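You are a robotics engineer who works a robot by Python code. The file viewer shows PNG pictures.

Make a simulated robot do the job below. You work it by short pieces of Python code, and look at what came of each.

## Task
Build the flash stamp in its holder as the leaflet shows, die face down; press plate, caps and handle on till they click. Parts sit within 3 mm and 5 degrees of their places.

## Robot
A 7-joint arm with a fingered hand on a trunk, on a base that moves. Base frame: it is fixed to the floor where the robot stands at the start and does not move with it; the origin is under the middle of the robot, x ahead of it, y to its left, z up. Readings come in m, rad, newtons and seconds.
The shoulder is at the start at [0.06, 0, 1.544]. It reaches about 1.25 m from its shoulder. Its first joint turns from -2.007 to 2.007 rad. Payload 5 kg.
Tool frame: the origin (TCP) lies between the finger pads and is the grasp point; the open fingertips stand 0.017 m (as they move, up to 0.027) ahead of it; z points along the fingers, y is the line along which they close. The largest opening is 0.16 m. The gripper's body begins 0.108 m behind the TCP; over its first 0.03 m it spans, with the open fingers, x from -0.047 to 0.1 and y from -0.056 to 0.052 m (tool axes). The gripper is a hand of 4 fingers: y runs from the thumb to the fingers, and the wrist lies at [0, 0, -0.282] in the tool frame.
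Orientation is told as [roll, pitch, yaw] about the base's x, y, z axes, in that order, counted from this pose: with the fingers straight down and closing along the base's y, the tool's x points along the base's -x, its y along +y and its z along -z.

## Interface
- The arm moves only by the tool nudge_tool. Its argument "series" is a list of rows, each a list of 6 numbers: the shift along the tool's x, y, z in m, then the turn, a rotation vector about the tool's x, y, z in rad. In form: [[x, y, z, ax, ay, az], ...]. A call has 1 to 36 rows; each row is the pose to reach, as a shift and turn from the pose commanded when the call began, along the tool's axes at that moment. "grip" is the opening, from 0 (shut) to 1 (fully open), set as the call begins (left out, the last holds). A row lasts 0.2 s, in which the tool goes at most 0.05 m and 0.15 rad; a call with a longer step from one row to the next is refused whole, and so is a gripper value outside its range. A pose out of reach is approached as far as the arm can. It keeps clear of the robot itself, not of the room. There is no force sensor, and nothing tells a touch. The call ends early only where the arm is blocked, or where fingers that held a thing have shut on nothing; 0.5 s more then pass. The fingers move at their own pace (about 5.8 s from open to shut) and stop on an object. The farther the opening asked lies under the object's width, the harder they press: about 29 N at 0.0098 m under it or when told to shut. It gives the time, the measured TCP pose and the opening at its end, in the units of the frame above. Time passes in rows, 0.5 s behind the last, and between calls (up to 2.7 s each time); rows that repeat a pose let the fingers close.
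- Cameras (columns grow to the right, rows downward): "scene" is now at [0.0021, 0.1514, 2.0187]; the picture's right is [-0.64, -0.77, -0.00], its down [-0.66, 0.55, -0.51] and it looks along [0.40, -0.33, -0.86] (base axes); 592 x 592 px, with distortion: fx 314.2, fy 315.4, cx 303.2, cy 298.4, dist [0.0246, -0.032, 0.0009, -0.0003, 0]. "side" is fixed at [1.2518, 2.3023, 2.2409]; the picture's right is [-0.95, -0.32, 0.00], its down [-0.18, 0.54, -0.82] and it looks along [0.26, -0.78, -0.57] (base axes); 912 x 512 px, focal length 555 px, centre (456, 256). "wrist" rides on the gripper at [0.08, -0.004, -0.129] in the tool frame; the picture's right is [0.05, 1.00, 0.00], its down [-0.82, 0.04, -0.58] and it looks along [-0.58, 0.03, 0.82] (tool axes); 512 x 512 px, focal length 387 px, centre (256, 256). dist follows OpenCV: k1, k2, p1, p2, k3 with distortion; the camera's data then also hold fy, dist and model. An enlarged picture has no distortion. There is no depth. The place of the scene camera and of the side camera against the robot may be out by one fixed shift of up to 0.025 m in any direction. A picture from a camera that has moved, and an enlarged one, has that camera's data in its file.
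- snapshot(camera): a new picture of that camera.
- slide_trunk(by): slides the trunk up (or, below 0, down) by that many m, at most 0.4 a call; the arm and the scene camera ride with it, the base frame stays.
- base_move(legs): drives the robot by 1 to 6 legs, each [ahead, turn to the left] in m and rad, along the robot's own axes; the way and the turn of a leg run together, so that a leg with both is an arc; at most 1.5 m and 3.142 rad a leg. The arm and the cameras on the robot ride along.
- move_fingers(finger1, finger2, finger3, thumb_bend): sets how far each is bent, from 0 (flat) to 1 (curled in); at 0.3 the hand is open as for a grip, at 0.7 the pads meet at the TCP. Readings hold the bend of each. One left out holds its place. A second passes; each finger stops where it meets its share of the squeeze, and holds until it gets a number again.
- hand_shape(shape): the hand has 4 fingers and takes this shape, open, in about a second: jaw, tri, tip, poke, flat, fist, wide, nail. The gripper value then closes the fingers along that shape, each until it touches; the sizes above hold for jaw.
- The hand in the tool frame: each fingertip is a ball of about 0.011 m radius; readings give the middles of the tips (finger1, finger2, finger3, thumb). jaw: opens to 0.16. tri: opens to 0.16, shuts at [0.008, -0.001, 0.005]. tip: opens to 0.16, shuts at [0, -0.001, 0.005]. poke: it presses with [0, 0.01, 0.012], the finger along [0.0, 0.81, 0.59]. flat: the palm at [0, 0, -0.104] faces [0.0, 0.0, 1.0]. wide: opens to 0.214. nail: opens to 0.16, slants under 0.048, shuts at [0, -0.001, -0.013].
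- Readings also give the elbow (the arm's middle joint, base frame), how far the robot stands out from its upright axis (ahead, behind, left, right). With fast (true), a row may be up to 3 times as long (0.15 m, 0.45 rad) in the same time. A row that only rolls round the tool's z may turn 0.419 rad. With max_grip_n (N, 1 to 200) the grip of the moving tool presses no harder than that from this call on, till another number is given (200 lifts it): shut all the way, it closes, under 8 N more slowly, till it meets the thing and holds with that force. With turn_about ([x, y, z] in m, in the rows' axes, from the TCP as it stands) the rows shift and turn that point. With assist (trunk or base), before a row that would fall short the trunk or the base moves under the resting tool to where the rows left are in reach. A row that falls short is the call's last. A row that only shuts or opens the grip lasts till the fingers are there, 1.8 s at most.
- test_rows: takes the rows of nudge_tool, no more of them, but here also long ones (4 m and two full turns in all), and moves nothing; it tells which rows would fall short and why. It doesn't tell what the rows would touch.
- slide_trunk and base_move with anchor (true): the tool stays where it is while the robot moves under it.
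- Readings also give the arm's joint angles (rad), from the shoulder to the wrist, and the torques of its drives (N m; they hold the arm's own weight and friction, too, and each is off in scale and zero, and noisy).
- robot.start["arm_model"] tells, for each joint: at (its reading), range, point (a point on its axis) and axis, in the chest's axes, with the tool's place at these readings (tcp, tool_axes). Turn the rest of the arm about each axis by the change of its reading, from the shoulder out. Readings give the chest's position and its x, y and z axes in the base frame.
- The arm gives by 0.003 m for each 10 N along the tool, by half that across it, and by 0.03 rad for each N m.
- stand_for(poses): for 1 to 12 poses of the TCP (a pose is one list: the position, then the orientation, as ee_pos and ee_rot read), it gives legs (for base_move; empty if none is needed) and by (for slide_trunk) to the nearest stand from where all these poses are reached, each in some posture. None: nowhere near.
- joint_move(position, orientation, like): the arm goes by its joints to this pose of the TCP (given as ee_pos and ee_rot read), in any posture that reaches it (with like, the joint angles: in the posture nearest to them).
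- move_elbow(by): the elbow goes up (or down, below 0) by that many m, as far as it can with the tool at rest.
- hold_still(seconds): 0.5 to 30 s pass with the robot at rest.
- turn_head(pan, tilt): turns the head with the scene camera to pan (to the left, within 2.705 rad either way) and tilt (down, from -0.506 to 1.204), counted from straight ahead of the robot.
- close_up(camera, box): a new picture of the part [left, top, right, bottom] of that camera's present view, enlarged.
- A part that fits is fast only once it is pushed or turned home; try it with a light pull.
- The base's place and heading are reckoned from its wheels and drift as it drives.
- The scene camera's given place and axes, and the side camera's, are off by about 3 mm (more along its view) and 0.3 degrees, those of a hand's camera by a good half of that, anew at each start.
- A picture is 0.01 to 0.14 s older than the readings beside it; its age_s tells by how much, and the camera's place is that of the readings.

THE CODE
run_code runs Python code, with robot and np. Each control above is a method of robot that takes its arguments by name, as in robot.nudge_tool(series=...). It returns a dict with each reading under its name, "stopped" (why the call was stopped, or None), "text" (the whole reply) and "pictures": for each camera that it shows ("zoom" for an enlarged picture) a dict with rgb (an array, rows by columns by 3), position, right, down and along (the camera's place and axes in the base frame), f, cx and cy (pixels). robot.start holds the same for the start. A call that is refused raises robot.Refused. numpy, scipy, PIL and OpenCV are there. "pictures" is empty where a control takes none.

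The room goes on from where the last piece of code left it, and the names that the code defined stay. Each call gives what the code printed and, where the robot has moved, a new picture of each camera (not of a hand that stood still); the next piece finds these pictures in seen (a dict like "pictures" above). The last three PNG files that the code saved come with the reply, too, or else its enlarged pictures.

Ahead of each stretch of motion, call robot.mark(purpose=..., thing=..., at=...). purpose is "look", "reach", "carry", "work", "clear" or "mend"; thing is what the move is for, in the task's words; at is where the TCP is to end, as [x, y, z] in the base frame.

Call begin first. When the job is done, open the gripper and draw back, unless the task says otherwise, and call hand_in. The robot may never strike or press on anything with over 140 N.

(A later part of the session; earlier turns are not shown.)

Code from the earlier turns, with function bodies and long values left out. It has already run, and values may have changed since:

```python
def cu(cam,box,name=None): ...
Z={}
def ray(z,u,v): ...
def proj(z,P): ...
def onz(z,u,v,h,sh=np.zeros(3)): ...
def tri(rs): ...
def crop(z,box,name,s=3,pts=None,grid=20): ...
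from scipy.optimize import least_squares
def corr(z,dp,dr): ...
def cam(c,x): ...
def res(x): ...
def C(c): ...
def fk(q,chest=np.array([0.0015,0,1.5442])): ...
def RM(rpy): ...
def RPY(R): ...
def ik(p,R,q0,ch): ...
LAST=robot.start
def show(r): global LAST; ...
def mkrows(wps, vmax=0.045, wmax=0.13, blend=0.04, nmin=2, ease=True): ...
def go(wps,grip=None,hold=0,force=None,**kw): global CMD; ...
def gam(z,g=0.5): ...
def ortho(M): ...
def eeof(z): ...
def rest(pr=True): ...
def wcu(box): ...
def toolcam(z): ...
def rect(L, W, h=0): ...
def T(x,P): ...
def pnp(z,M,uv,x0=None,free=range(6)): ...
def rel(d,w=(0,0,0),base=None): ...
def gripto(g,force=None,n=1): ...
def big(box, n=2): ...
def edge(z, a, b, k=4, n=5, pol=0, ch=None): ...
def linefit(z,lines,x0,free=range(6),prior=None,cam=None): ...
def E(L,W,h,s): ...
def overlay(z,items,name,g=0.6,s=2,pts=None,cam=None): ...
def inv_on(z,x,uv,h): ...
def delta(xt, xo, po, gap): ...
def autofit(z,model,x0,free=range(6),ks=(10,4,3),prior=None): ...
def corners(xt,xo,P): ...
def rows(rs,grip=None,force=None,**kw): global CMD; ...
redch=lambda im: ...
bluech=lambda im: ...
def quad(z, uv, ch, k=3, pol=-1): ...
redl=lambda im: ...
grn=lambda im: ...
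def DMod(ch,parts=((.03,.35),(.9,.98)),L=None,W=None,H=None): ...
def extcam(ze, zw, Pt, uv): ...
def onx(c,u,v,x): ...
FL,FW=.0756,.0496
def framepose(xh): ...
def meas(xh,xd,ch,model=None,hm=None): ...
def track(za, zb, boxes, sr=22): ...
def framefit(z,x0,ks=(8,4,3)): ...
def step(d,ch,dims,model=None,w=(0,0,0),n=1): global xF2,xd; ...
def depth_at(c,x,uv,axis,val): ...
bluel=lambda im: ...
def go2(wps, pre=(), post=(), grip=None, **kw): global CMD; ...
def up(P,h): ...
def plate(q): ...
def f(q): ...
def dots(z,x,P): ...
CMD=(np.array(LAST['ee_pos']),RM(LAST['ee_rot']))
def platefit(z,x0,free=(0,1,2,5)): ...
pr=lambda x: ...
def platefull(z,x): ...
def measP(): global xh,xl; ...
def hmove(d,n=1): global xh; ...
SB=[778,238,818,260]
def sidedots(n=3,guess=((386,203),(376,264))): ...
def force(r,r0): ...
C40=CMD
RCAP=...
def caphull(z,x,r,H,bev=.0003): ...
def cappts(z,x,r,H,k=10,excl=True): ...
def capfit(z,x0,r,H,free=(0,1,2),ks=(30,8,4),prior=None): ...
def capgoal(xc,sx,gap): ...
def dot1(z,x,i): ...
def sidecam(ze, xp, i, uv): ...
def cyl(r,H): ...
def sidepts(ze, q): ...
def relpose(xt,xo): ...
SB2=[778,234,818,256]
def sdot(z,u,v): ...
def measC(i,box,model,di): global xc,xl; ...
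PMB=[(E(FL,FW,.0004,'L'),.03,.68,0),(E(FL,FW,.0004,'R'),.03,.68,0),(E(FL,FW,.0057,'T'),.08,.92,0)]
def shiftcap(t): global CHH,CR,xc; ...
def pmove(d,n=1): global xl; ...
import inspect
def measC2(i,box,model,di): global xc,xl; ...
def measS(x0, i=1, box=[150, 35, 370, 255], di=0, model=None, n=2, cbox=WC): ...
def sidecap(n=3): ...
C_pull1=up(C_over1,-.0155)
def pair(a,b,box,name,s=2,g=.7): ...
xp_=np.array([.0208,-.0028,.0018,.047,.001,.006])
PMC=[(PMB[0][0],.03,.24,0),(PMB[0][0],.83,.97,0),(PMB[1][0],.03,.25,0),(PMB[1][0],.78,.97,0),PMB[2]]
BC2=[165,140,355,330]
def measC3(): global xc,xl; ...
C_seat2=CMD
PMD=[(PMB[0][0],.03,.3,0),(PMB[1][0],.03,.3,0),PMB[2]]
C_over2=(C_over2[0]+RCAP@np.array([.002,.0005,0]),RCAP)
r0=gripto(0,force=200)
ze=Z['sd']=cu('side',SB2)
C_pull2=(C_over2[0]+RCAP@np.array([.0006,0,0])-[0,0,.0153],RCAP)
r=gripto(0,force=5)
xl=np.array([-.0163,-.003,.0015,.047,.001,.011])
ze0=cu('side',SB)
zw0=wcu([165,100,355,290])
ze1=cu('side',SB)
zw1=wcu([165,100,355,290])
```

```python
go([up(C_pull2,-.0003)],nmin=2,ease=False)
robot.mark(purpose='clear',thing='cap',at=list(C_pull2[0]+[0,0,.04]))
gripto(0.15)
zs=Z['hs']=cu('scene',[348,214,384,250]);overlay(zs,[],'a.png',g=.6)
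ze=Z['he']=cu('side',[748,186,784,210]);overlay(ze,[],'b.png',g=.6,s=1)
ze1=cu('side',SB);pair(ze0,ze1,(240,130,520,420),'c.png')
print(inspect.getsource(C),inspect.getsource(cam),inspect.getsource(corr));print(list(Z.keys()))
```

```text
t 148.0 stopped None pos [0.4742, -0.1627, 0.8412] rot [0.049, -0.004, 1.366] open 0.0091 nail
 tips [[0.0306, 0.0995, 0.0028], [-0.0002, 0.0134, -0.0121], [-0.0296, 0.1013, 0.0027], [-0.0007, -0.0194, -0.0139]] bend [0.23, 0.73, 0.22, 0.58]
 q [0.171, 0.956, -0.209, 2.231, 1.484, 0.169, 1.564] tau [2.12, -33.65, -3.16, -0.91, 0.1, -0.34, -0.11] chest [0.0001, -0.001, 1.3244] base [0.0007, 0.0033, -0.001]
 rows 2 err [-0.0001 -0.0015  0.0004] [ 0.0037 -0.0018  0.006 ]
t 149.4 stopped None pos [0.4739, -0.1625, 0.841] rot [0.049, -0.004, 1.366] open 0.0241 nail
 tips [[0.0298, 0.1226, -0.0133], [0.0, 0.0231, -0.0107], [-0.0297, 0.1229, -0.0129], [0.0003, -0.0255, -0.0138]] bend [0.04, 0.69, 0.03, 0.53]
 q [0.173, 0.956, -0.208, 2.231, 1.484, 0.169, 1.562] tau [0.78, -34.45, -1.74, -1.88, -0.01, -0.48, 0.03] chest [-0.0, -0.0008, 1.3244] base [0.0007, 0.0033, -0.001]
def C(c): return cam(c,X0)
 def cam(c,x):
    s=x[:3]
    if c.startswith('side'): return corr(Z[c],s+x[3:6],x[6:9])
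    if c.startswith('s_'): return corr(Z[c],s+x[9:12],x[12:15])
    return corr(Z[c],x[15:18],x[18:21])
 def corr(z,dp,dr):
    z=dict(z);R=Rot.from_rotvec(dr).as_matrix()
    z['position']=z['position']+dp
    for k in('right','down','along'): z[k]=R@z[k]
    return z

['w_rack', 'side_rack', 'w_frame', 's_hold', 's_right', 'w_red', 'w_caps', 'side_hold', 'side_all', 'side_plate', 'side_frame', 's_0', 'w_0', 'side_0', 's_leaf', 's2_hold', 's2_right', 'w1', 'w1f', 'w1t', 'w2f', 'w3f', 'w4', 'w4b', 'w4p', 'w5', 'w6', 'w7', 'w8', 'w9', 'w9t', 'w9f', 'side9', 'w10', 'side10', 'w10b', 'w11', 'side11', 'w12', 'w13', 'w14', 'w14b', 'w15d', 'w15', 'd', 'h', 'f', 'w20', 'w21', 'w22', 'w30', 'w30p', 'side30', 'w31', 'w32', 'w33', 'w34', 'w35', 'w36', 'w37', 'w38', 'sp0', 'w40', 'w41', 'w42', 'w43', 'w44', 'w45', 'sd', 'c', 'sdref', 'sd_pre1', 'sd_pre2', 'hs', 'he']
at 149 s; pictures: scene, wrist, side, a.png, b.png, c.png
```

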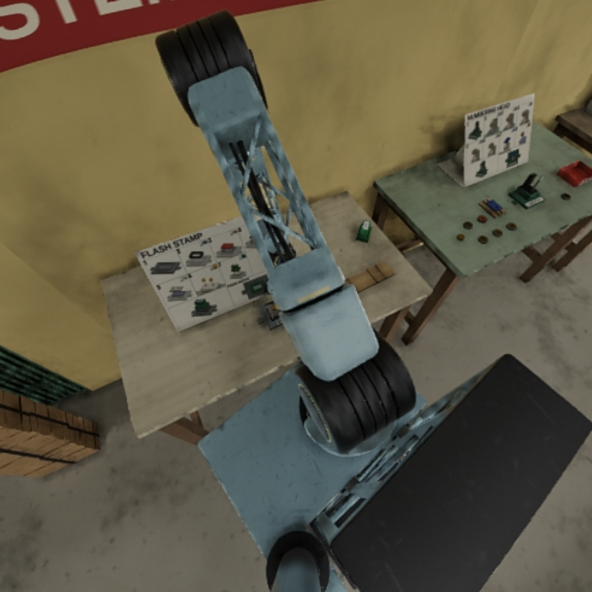

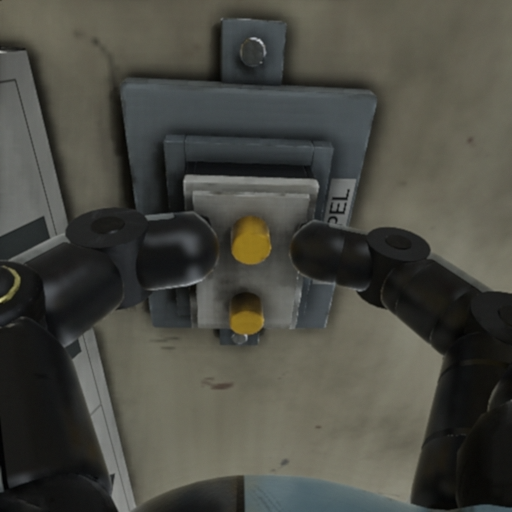

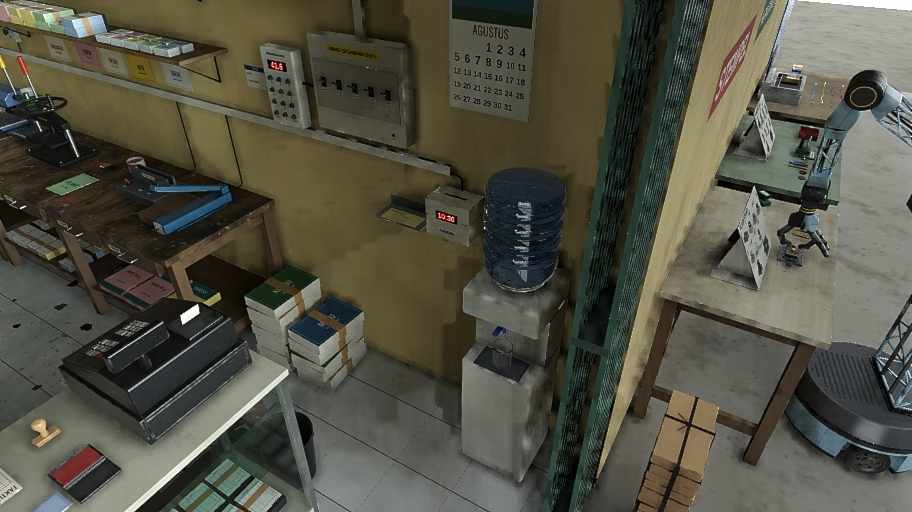

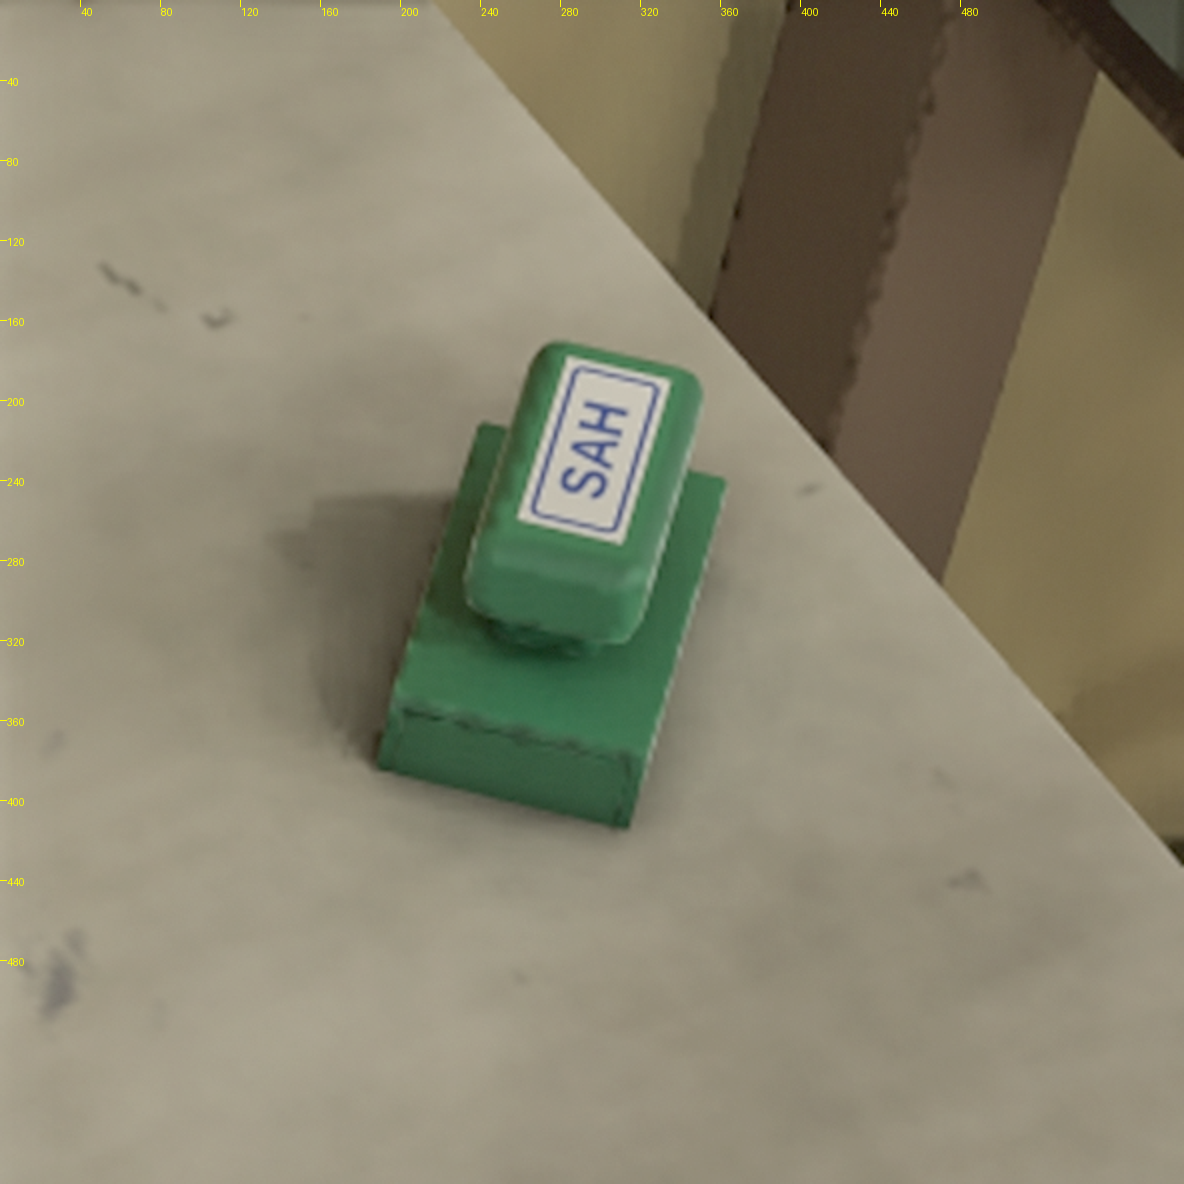

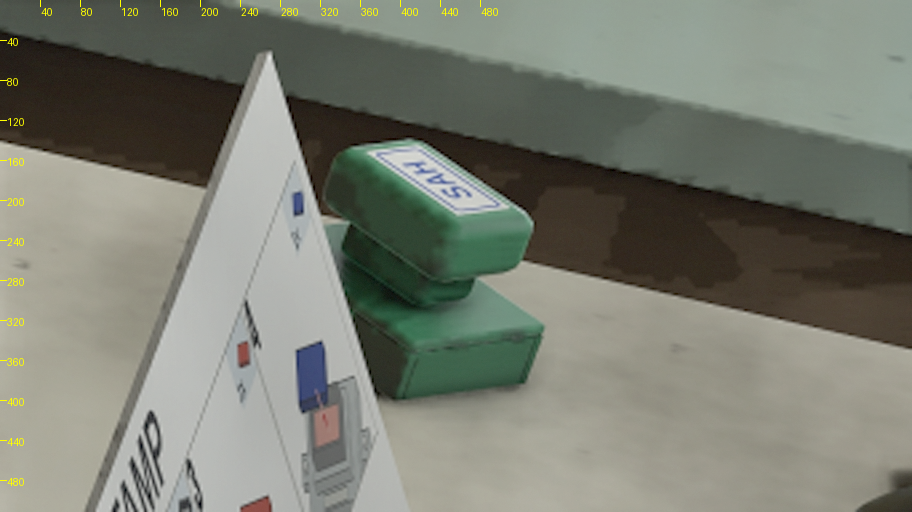

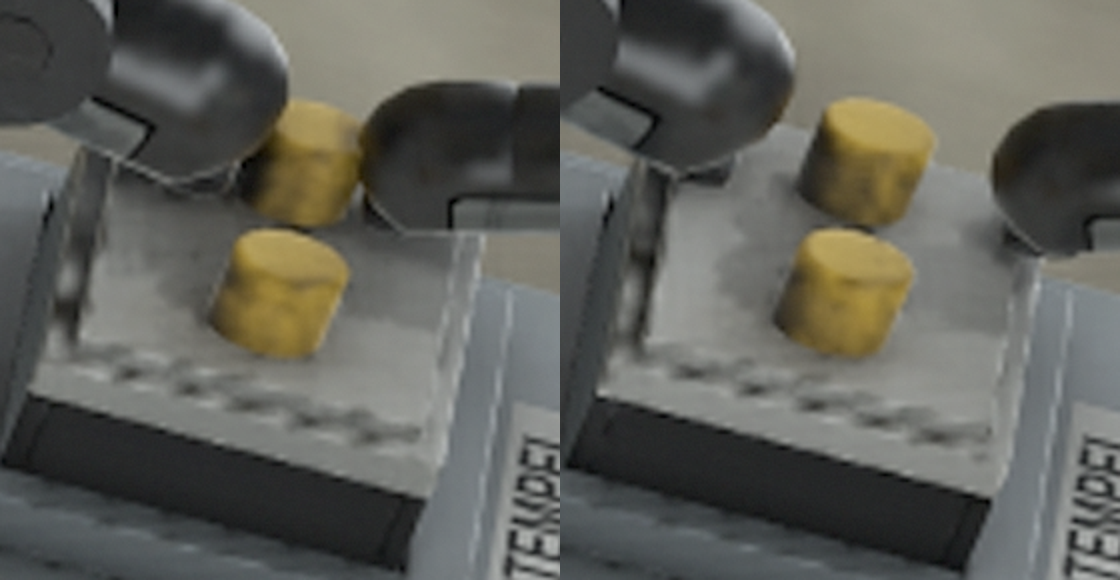

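```python
zl=cu('scene',[135,205,275,345]);overlay(zl,[],'a.png',g=.8)
zl2=cu('scene',[175,280,230,335]);overlay(zl2,[],'b.png',g=.8)
Z['s_h']=Z['hs'];Z['side_h']=Z['he']
cs,ce=C('s_h'),C('side_h')
# handle frame: a along long axis (towards -y end), b across
def HP(v,a,b,h):
    yaw=v[3];ea=-np.array([np.cos(yaw),np.sin(yaw),0]);eb=np.array([-np.sin(yaw),np.cos(yaw),0]);return v[:3]+a*ea+b*eb+[0,0,h]
def f(v):
    v=v.copy();H,Ht,ll,lw=v[4:8];L,W=FL/2,FW/2;o=[]
    for c,off,items in [(cs,0,[((-L,-W,0),(188.5,383.5)),((-L,W,0),(314,414.5)),((L,-W,H),(239.5,211)),((L,W,H),(363,239.5)),((-ll,-lw,Ht),(259,259.5)),((-ll,lw,Ht),(311,272)),((ll,lw,Ht),(335,190)),((ll,-lw,Ht),(283.5,178))]),
                        (ce,v[8:10],[((-L,-W,0),(394,399)),((-L,W,0),(526,382)),((-L,W,H),(544,325)),((-ll,-lw,Ht),(457,215)),((-ll,lw,Ht),(512,208)),((ll,lw,Ht),(422,145)),((ll,-lw,Ht),(367,152))])]:
        for P,uv in items:o+=list(proj(c,HP(v,*P)[None])[0]+off-uv)
    return np.r_[o,(v[2]-.8005)*1e4]
s=least_squares(f,[.552,-.638,.8005,2.14,.02,.057,.02,.01,0,0]);print(s.x,np.abs(s.fun).max());HV=s.x
def boxl(L,W,h0,h1):
    return [np.array([HP(HV,a*L/2,b*W/2,h) for a,b in[(1,1),(1,-1),(-1,-1),(-1,1)]]) for h in(h0,h1)]
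ce2=dict(ce);ce2['cx']=ce['cx']+HV[8];ce2['cy']=ce['cy']+HV[9]
overlay(ce2,[(b,'red') for b in boxl(.06,.034,.036,HV[5])]+[(b,'blue') for b in boxl(FL,FW,0,HV[4])],'c.png',g=.6,s=2,cam=ce2)
```

```text
[ 0.5545 -0.6388  0.8005  2.135   0.0206  0.0577  0.0219  0.0102  6.8917  1.9674] 2.7800730146232127
at 149 s; pictures: a.png, b.png, c.png
```

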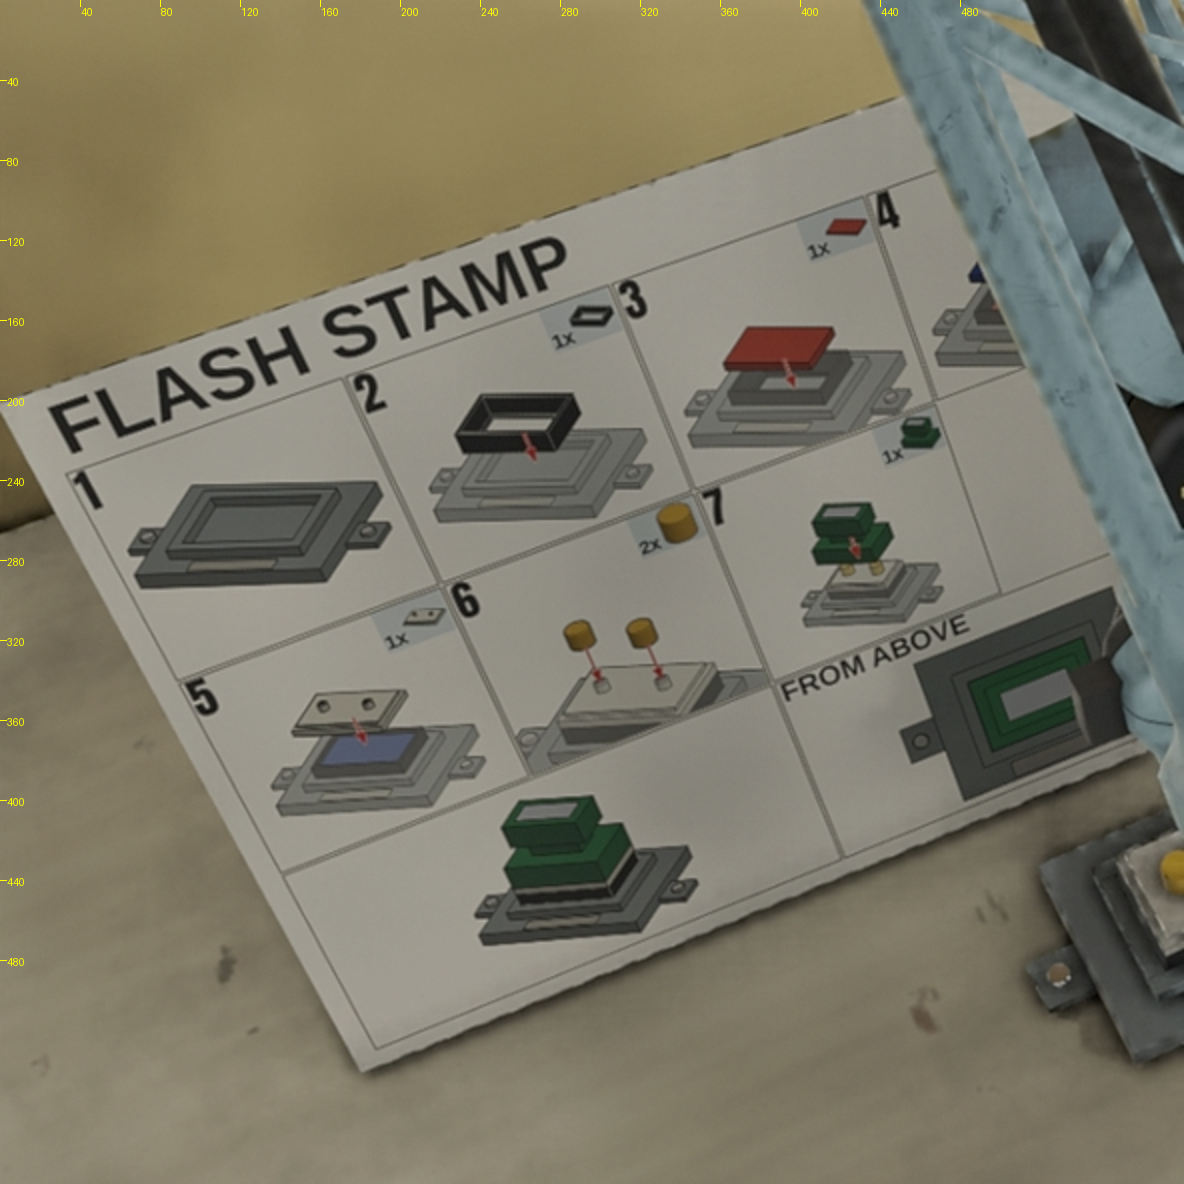

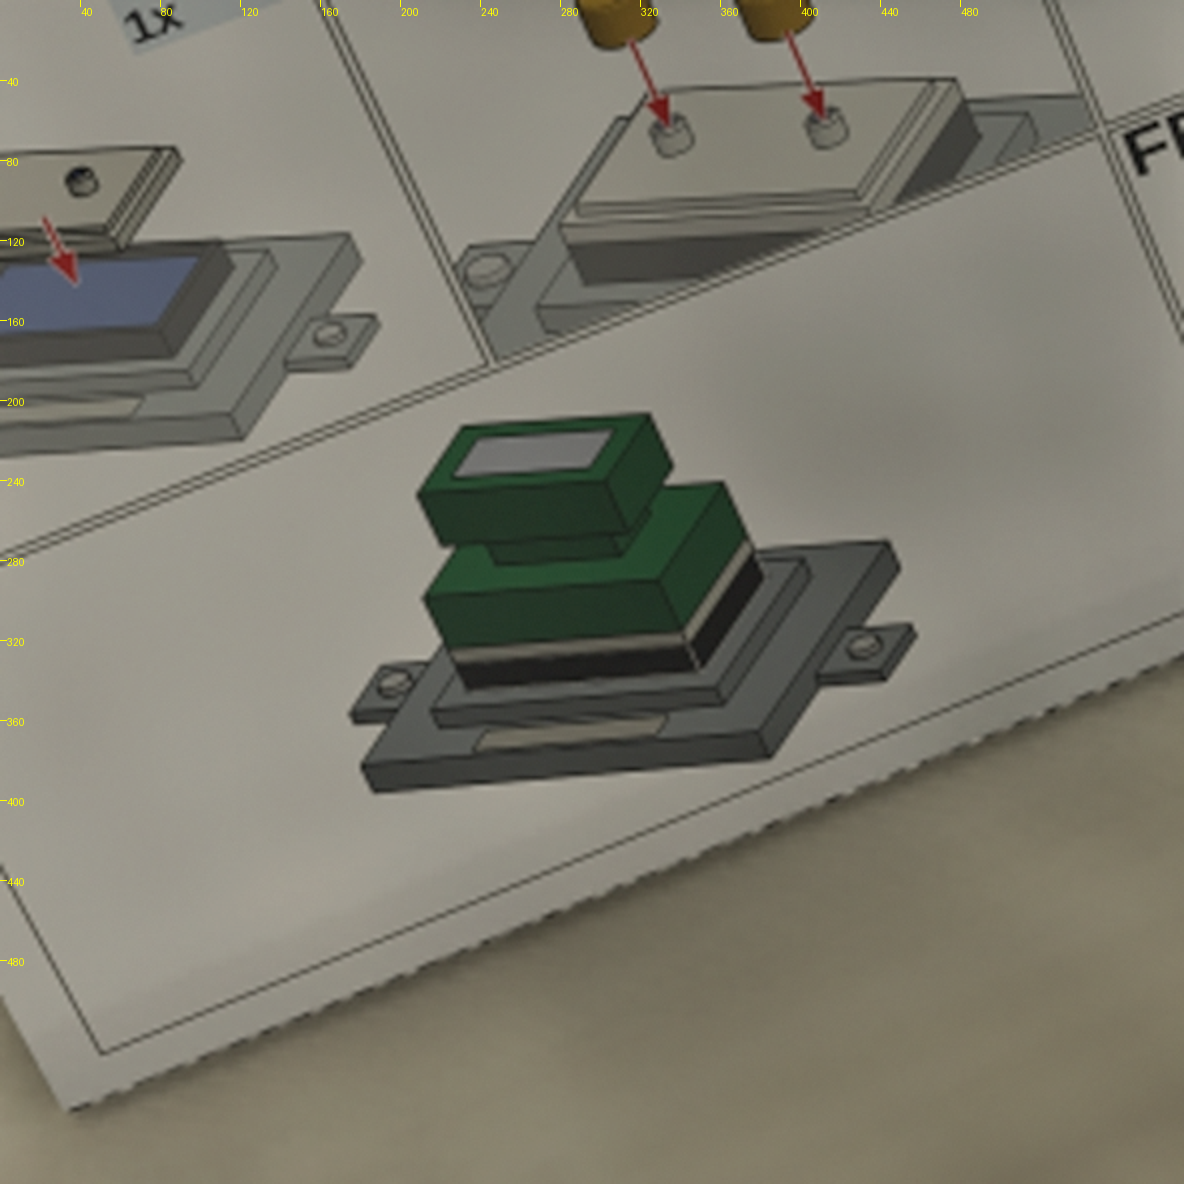

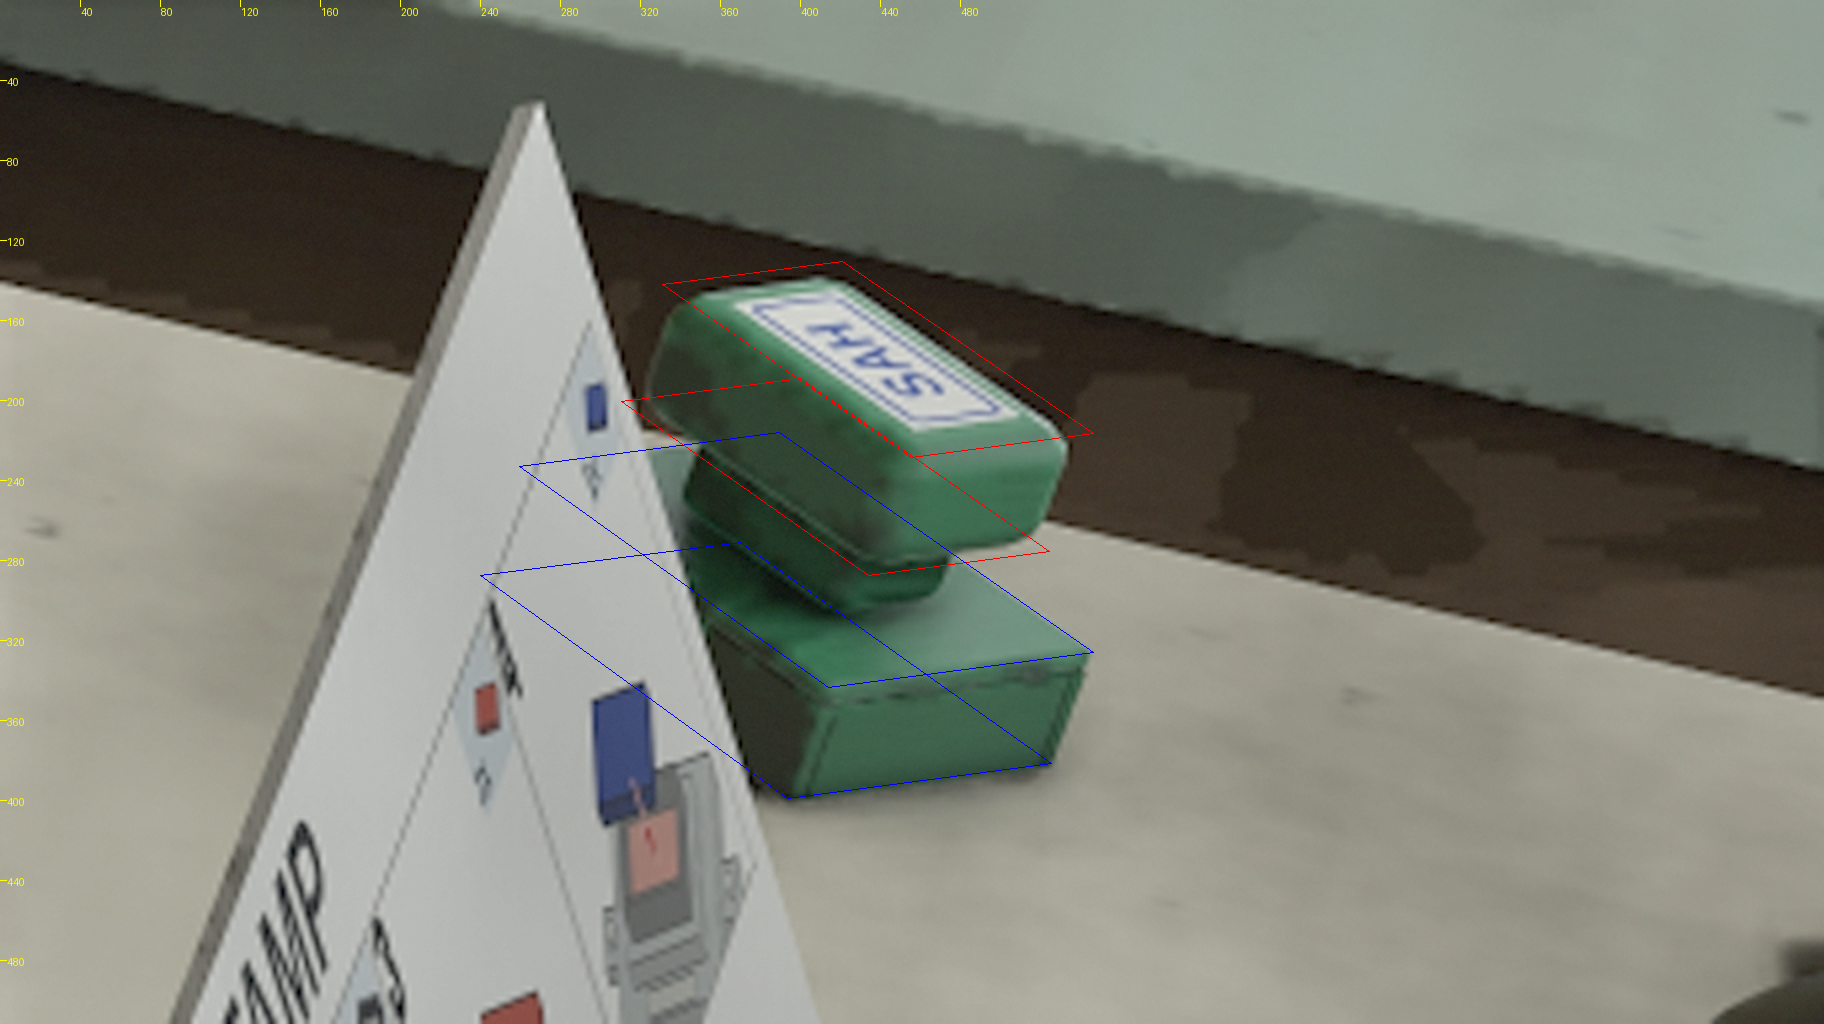

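```python
RHD=RM([0,0,2.135])
ph=np.array([.554,-.6385,.893])
wps=[up(C_pull2,.042),(np.array([.495,-.36,.893]),RM([.025,0,1.55])),(ph,RHD)]
rs=mkrows(wps,blend=.04).tolist()
t=robot.test_rows(series=rs+[list(np.r_[CMD[1].T@(ph-[0,0,.075]-CMD[0]),rs[-1][3:]])]);print(len(rs),t['text'])
print(np.array([rel(r[:3],r[3:])[0] for r in rs]))
```

```text
14 every row is in reach
fingertips at the last pose, as now bent (base frame): [[0.467, -0.729, 0.831], [0.535, -0.651, 0.829], [0.434, -0.679, 0.831], [0.576, -0.624, 0.832]]
[[ 0.4743 -0.1612  0.8578]
 [ 0.4763 -0.1799  0.8819]
 [ 0.4806 -0.2218  0.8861]
 [ 0.485  -0.2639  0.8882]
 [ 0.4894 -0.306   0.8903]
 [ 0.4943 -0.348   0.8922]
 [ 0.5014 -0.3898  0.893 ]
 [ 0.5101 -0.4312  0.893 ]
 [ 0.5189 -0.4727  0.893 ]
 [ 0.5277 -0.5141  0.893 ]
 [ 0.5364 -0.5556  0.893 ]
 [ 0.5452 -0.597   0.893 ]
 [ 0.5511 -0.6247  0.893 ]
 [ 0.554  -0.6385  0.893 ]]
at 149 s; pictures: scene, wrist, side
```

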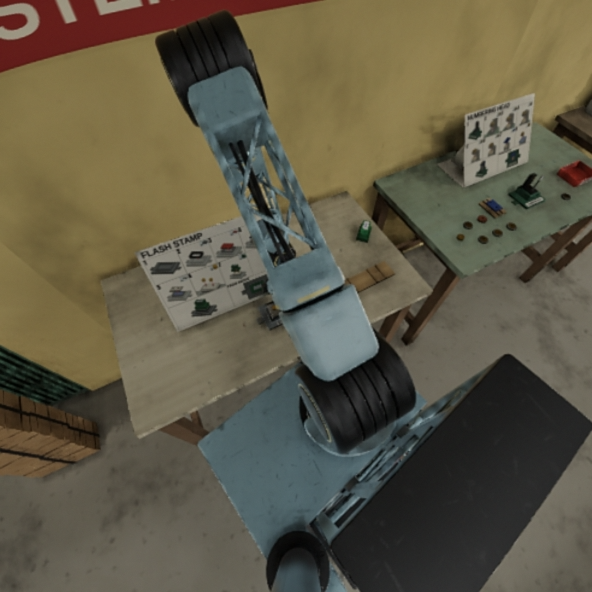

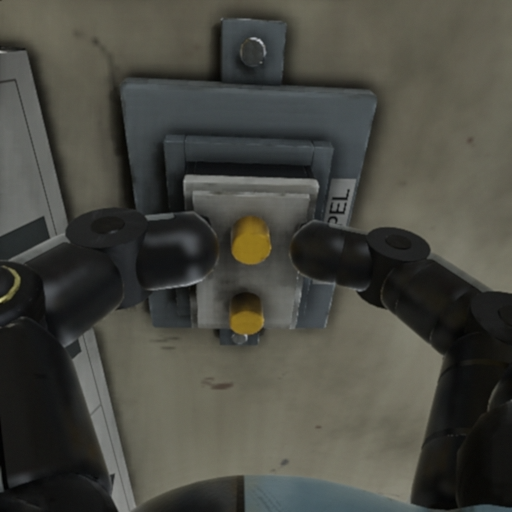

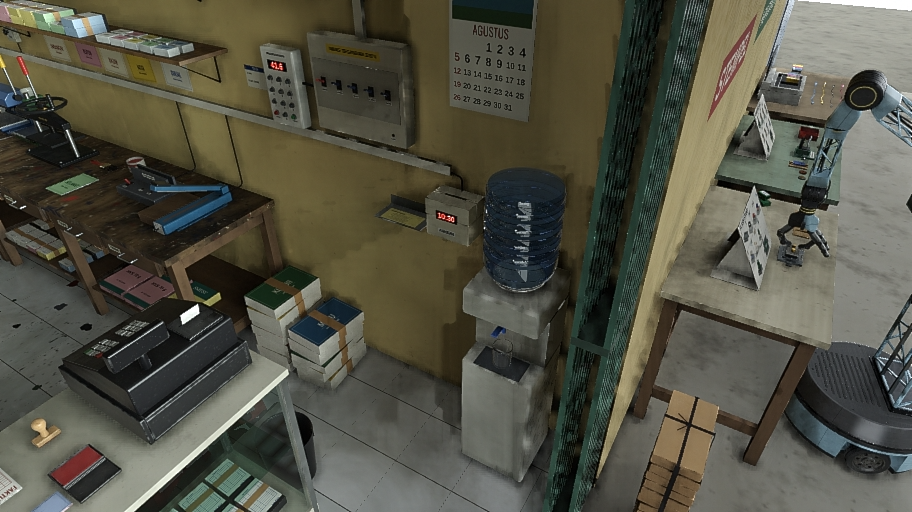

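```python
xl=np.array([-.0188,-.0035,.0012,.047,.001,.012])
z=wcu(BC2);xl,e,pts=autofit(z,PMC,xl,free=[0,1,2,5],ks=(9,4,3));print(xl,e);xl_pull2=xl.copy()
PLc=CMD[0]+CMD[1]@xl[:3];PLm=np.array(LAST['ee_pos'])+RM(LAST['ee_rot'])@xl[:3];print(PLc,PLm,C_pull1[0]+RCAP@xp_[:3],C40[0]+C40[1]@np.array([-.001,-.0005,-.0065]))
robot.mark(purpose='reach',thing='handle',at=[.554,-.6385,.819])
r=go(wps,blend=.04)
r=robot.hand_shape(shape='jaw');show(r)
z=Z['h1']=wcu([170,90,350,270]);overlay(z,[],'a.png',g=.6)
Z['side_ref']=cu('side',SB);overlay(Z['side_ref'],[],'b.png',g=.7,s=1);rest()
```

```text
[-0.0179 -0.0032  0.0007  0.047   0.001   0.004 ] 0.5779660058034756
[ 0.4812 -0.1444  0.84  ] [ 0.4807 -0.1456  0.8402] [ 0.4817 -0.1439  0.8393] [ 0.4819 -0.1455  0.8403]
t 152.7 stopped None pos [0.5534, -0.6402, 0.8931] rot [0.005, -0.004, 2.141] open 0.0239 nail
 tips [[0.029, 0.1244, -0.0153], [0.0, 0.0231, -0.0107], [-0.0299, 0.1244, -0.0134], [0.0, -0.0248, -0.0141]] bend [0.02, 0.69, 0.01, 0.54]
 q [0.613, 1.22, -0.532, 1.276, 0.696, 0.833, 1.246] tau [2.28, -47.03, -8.2, -9.93, 0.23, -0.49, -0.08] chest [0.0001, -0.0011, 1.3244] base [0.0007, 0.0033, -0.001]
 rows 14 err [-0.0006 -0.0017  0.0001] [0.0007 0.0064 0.006 ]
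t 153.6 stopped None pos [0.5534, -0.6401, 0.8934] rot [0.003, -0.002, 2.139] open 0.1575 jaw
 tips [[0.0301, 0.0912, 0.0057], [-0.0006, 0.0838, 0.0083], [-0.0303, 0.089, 0.0088], [0.0002, -0.0862, 0.0066]] bend [0.3, 0.33, 0.28, 0.32]
 q [0.613, 1.218, -0.531, 1.279, 0.698, 0.829, 1.246] tau [2.63, -46.59, -7.99, -9.12, 0.19, -0.51, 0.02] chest [-0.0, -0.0011, 1.3244] base [0.0007, 0.0033, -0.001]
rest [ 0.5536 -0.6399  0.8924] [ 0.0004 -0.0025  2.1352] vs cmd [-0.0004 -0.0014 -0.0006] [0.0018 0.0017 0.0002]
at 154 s; pictures: scene, wrist, side, a.png, b.png
```

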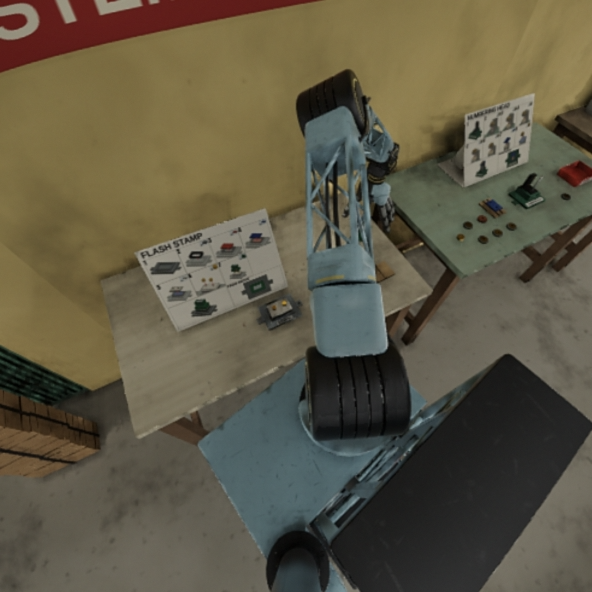

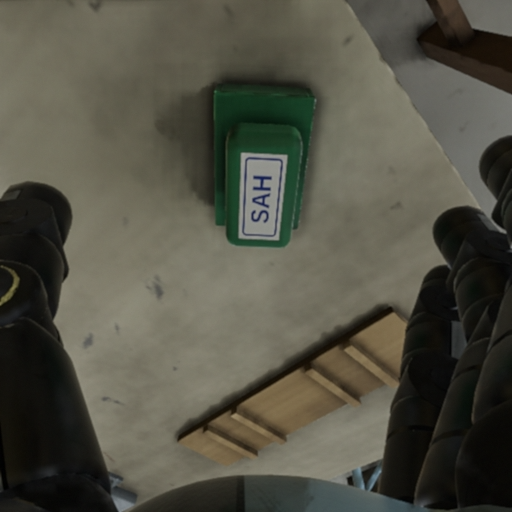

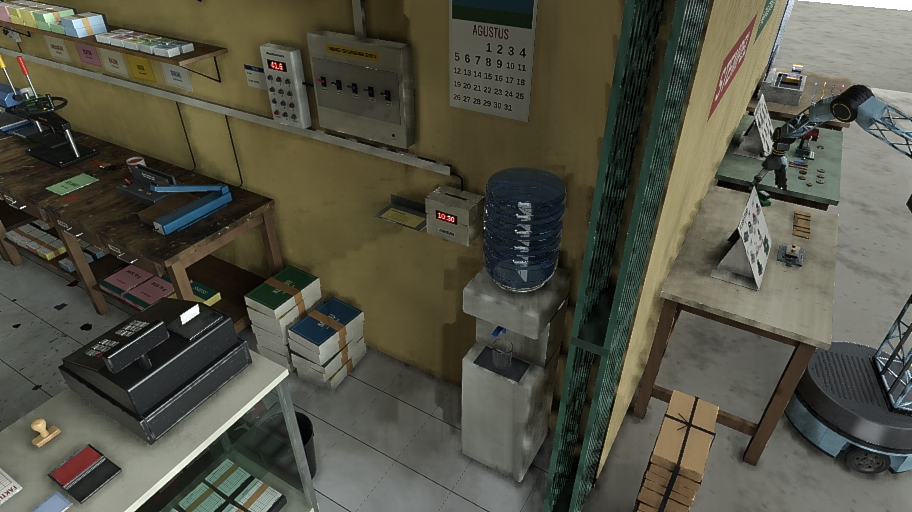

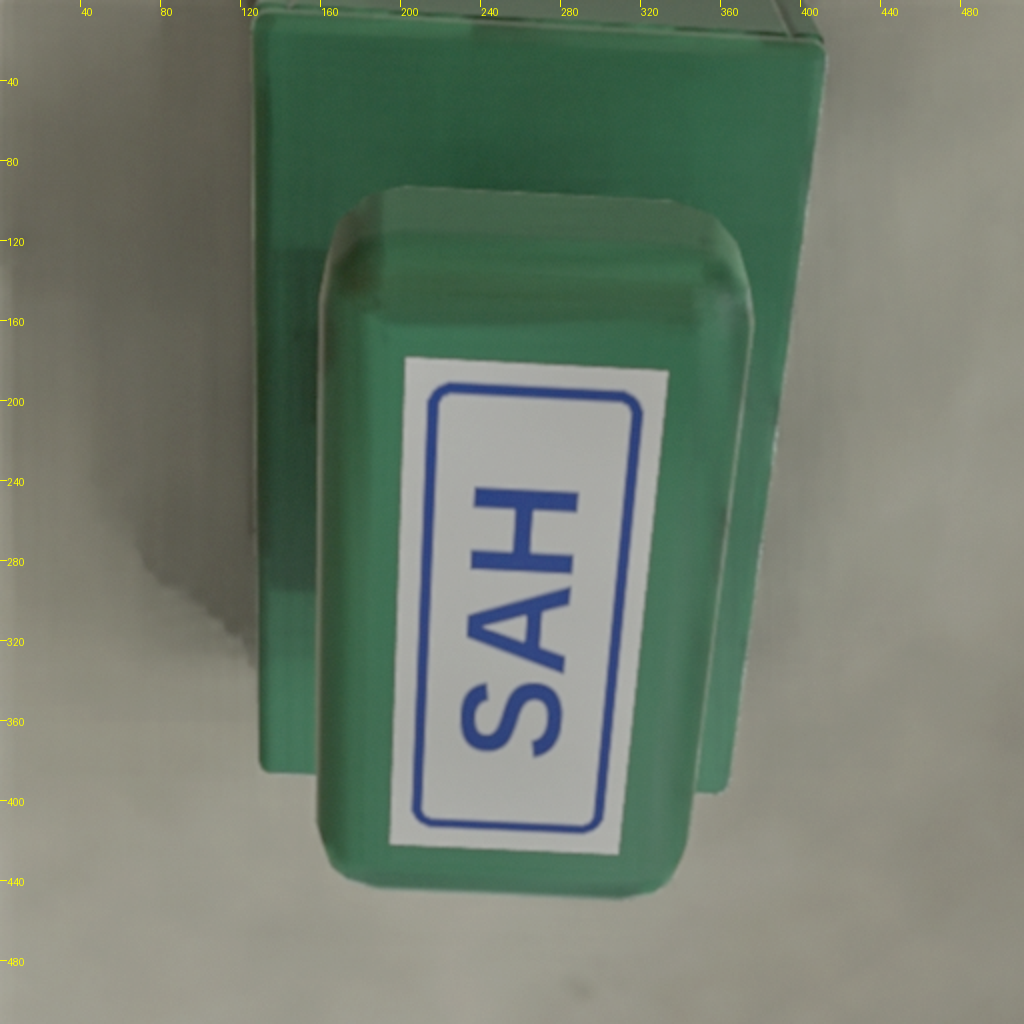

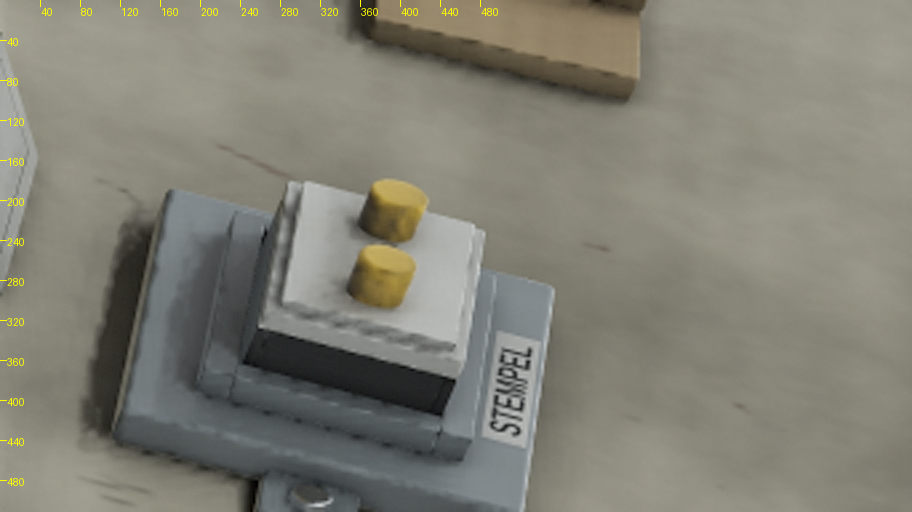

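```python
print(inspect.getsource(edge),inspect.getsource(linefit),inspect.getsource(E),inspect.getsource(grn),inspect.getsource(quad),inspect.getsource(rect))
z=Z['h1']=wcu([170,75,350,255])
def gch(im): 
    im=im.astype(float);return im[...,0]
HB,HT,LL,LW=.0205,.0577,.0438,.0204
xh0=np.array([0,0,.092,0,0,0.])
overlay(z,[(T(xh0,rect(FL,FW,-HB)),'red'),(T(xh0,rect(FL,FW,0)),'yellow'),(T(xh0,rect(LL,LW,-HT)),'red')],'a.png',g=.6)
```

```text
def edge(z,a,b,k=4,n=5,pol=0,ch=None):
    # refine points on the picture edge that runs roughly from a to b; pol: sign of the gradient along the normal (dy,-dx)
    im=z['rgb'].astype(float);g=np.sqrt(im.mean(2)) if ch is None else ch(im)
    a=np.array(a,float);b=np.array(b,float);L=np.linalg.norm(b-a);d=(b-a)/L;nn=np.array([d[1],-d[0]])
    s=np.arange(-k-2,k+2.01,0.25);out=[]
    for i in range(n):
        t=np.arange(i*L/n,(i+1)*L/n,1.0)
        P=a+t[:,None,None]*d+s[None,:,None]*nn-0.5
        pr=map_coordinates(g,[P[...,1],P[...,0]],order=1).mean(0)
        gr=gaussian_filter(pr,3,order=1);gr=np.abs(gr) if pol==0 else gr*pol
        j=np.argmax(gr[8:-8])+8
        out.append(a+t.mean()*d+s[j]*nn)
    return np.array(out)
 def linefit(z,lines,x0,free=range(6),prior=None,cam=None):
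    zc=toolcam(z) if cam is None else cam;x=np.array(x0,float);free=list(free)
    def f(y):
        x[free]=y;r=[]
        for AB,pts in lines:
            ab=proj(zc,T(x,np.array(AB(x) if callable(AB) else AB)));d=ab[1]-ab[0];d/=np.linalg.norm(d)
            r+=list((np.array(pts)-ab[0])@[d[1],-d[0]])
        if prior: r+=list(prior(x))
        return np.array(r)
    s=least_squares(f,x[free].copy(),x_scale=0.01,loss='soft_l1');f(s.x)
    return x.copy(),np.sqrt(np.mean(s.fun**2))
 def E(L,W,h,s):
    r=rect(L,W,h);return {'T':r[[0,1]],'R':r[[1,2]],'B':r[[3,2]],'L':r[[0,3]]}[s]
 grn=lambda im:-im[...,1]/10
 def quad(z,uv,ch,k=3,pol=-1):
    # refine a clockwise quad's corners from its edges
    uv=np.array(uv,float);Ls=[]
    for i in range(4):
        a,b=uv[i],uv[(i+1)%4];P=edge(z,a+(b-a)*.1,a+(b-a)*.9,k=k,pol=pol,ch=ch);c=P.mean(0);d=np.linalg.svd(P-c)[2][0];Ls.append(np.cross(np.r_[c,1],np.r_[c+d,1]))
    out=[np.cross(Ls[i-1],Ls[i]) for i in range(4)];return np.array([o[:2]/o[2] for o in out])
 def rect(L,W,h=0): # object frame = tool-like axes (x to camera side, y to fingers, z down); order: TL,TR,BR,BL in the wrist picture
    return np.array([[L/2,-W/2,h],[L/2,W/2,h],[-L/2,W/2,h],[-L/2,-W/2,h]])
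at 154 s; pictures: a.png
```

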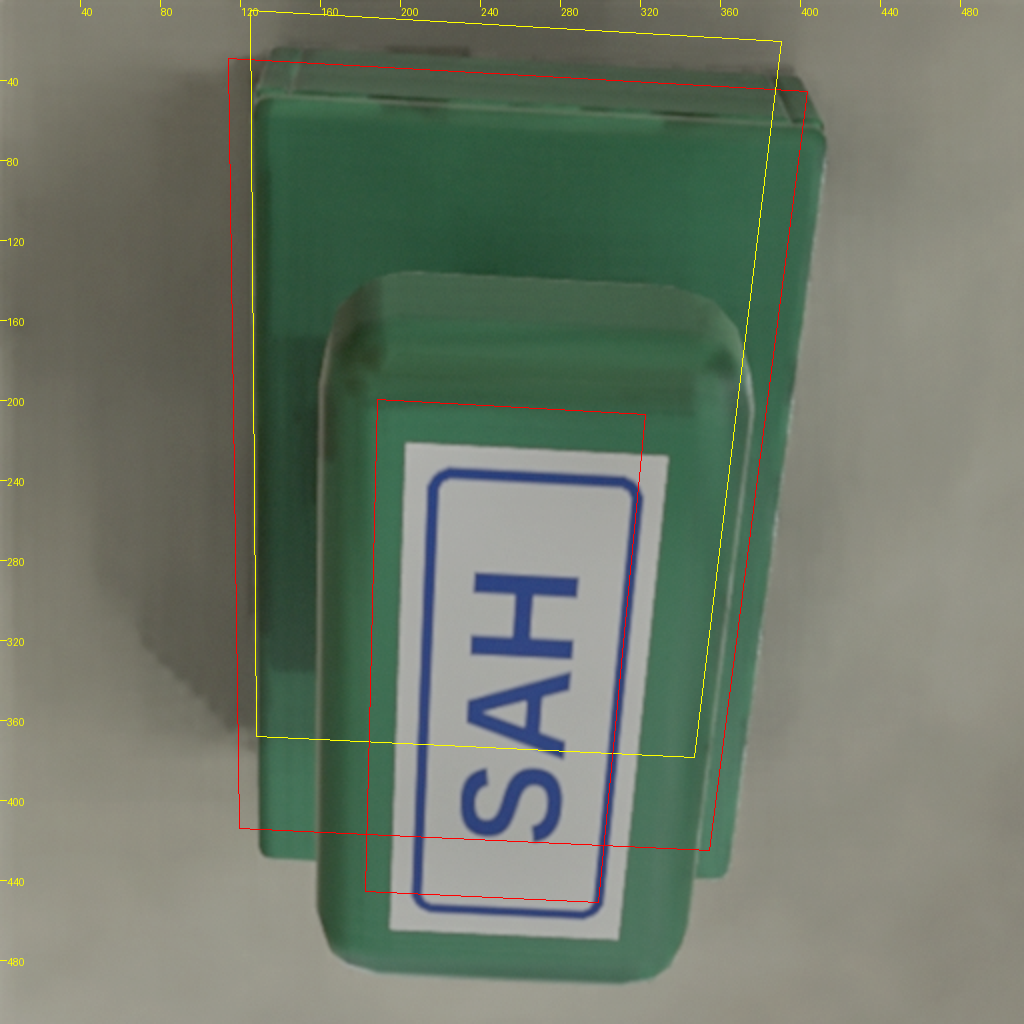

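```python
rch=lambda im:np.sqrt(im[...,0])
gsat=lambda im:-(im[...,1]-im[...,0])/(im.sum(2)+20)*30
Q1=quad(z,[(203,221),(334,228),(309,470),(194.5,465)],rch,k=3,pol=-1);print(Q1)
OBS1=dict(z=z,Q=Q1,L=edge(z,(127.5,70),(129.5,415),k=3,n=8,ch=gsat),R=edge(z,(411,85),(366,425),k=3,n=8,ch=gsat),
 B=np.r_[edge(z,(136,428.5),(155,429.5),k=3,n=1,ch=gsat),edge(z,(349,438),(359,438.5),k=3,n=1,ch=gsat)],T=edge(z,(145,23.5),(390,37),k=3,n=6,ch=gsat))
def hres(x,d,O):
    HB,HT,LL,LW=d;c=toolcam(O['z']);r=list((proj(c,T(x,rect(LL,LW,-HT)))-O['Q']).ravel()*2)
    for k,h in(('L',-HB+.0005),('R',-HB+.0005),('B',-HB+.0007),('T',-.0004)):
        if k in O:
            ab=proj(c,T(x,E(FL,FW,h,k)));dd=ab[1]-ab[0];dd/=np.linalg.norm(dd);r+=list((O[k]-ab[0])@[dd[1],-dd[0]])
    return r
s=least_squares(lambda v:hres(np.r_[v[:3],-.002,.001,v[3]],v[4:],OBS1),[0,0,.092,0,HB,HT,LL,LW],x_scale=.01,loss='soft_l1');print(s.x*1000,np.sqrt(np.mean(s.fun**2)))
xh1=np.r_[s.x[:3],-.002,.001,s.x[3]];HB,HT,LL,LW=s.x[4:]
overlay(z,[(T(xh1,rect(FL,FW,-HB)),'red'),(T(xh1,rect(FL,FW,0)),'yellow'),(T(xh1,rect(LL,LW,-HT)),'red')],'a.png',g=.6,pts=np.concatenate([OBS1[k] for k in 'LRBT']))
```

```text
[[202.6625 221.088 ]
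 [334.5214 227.8189]
 [309.4791 470.2282]
 [194.6377 464.8996]]
[-3.4147  2.2069 94.6704 -0.5194 23.7266 60.3342 44.4665 20.3207] 0.22760924828111742
at 154 s; pictures: a.png
```

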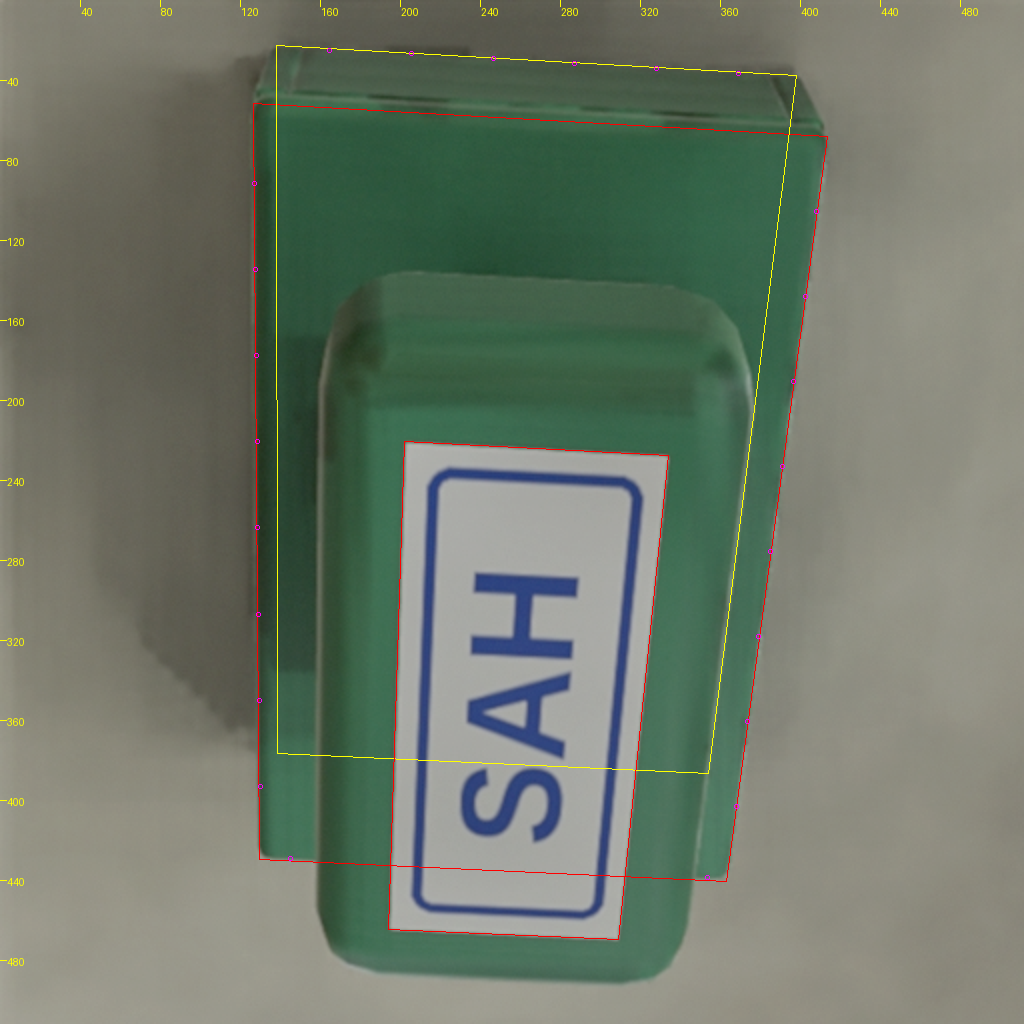

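```python
d=np.array([xh1[0]-.001,xh1[1]+.001,0]);G=rel(d);G=(np.r_[G[0][:2],.829],RHD)
hs=np.linspace(.893,.829,14)[1:]
r=rows([RHD.T@(np.r_[CMD[0][:2]+(G[0][:2]-CMD[0][:2])*min(1,(i+1)/6),h]-CMD[0]) for i,h in enumerate(hs)],grip=.41,force=200)
z=Z['h2']=wcu([135,85,385,335])
xh=np.array([.001,-.001,.0285,-.002,.001,0]);HB_,HT_=.021,.0576
overlay(z,[(T(xh,rect(FL,FW,-HB_)),'red'),(T(xh,rect(FL,FW,0)),'yellow'),(T(xh,rect(LL,LW,-HT_)),'red')],'a.png',g=.6);rest()
```

```text
t 157.0 stopped None pos [0.5493, -0.6381, 0.8291] rot [0.003, -0.002, 2.139] open 0.0653 jaw
 tips [[0.0301, 0.0437, 0.0059], [-0.0003, 0.0427, 0.0062], [-0.0299, 0.0431, 0.0072], [0.0, -0.046, 0.0036]] bend [0.54, 0.54, 0.54, 0.53]
 q [0.627, 1.309, -0.515, 1.241, 0.742, 0.778, 1.225] tau [1.6, -47.08, -7.84, -9.51, 0.14, -0.55, -0.05] chest [-0.0, -0.0011, 1.3245] base [0.0007, 0.0033, -0.001]
rest [ 0.5493 -0.6393  0.83  ] [ 0.0024 -0.0009  2.1366] vs cmd [ 0.0004 -0.0028  0.001 ] [-0.0005  0.0025  0.0016]
at 157 s; pictures: scene, wrist, side, a.png
```

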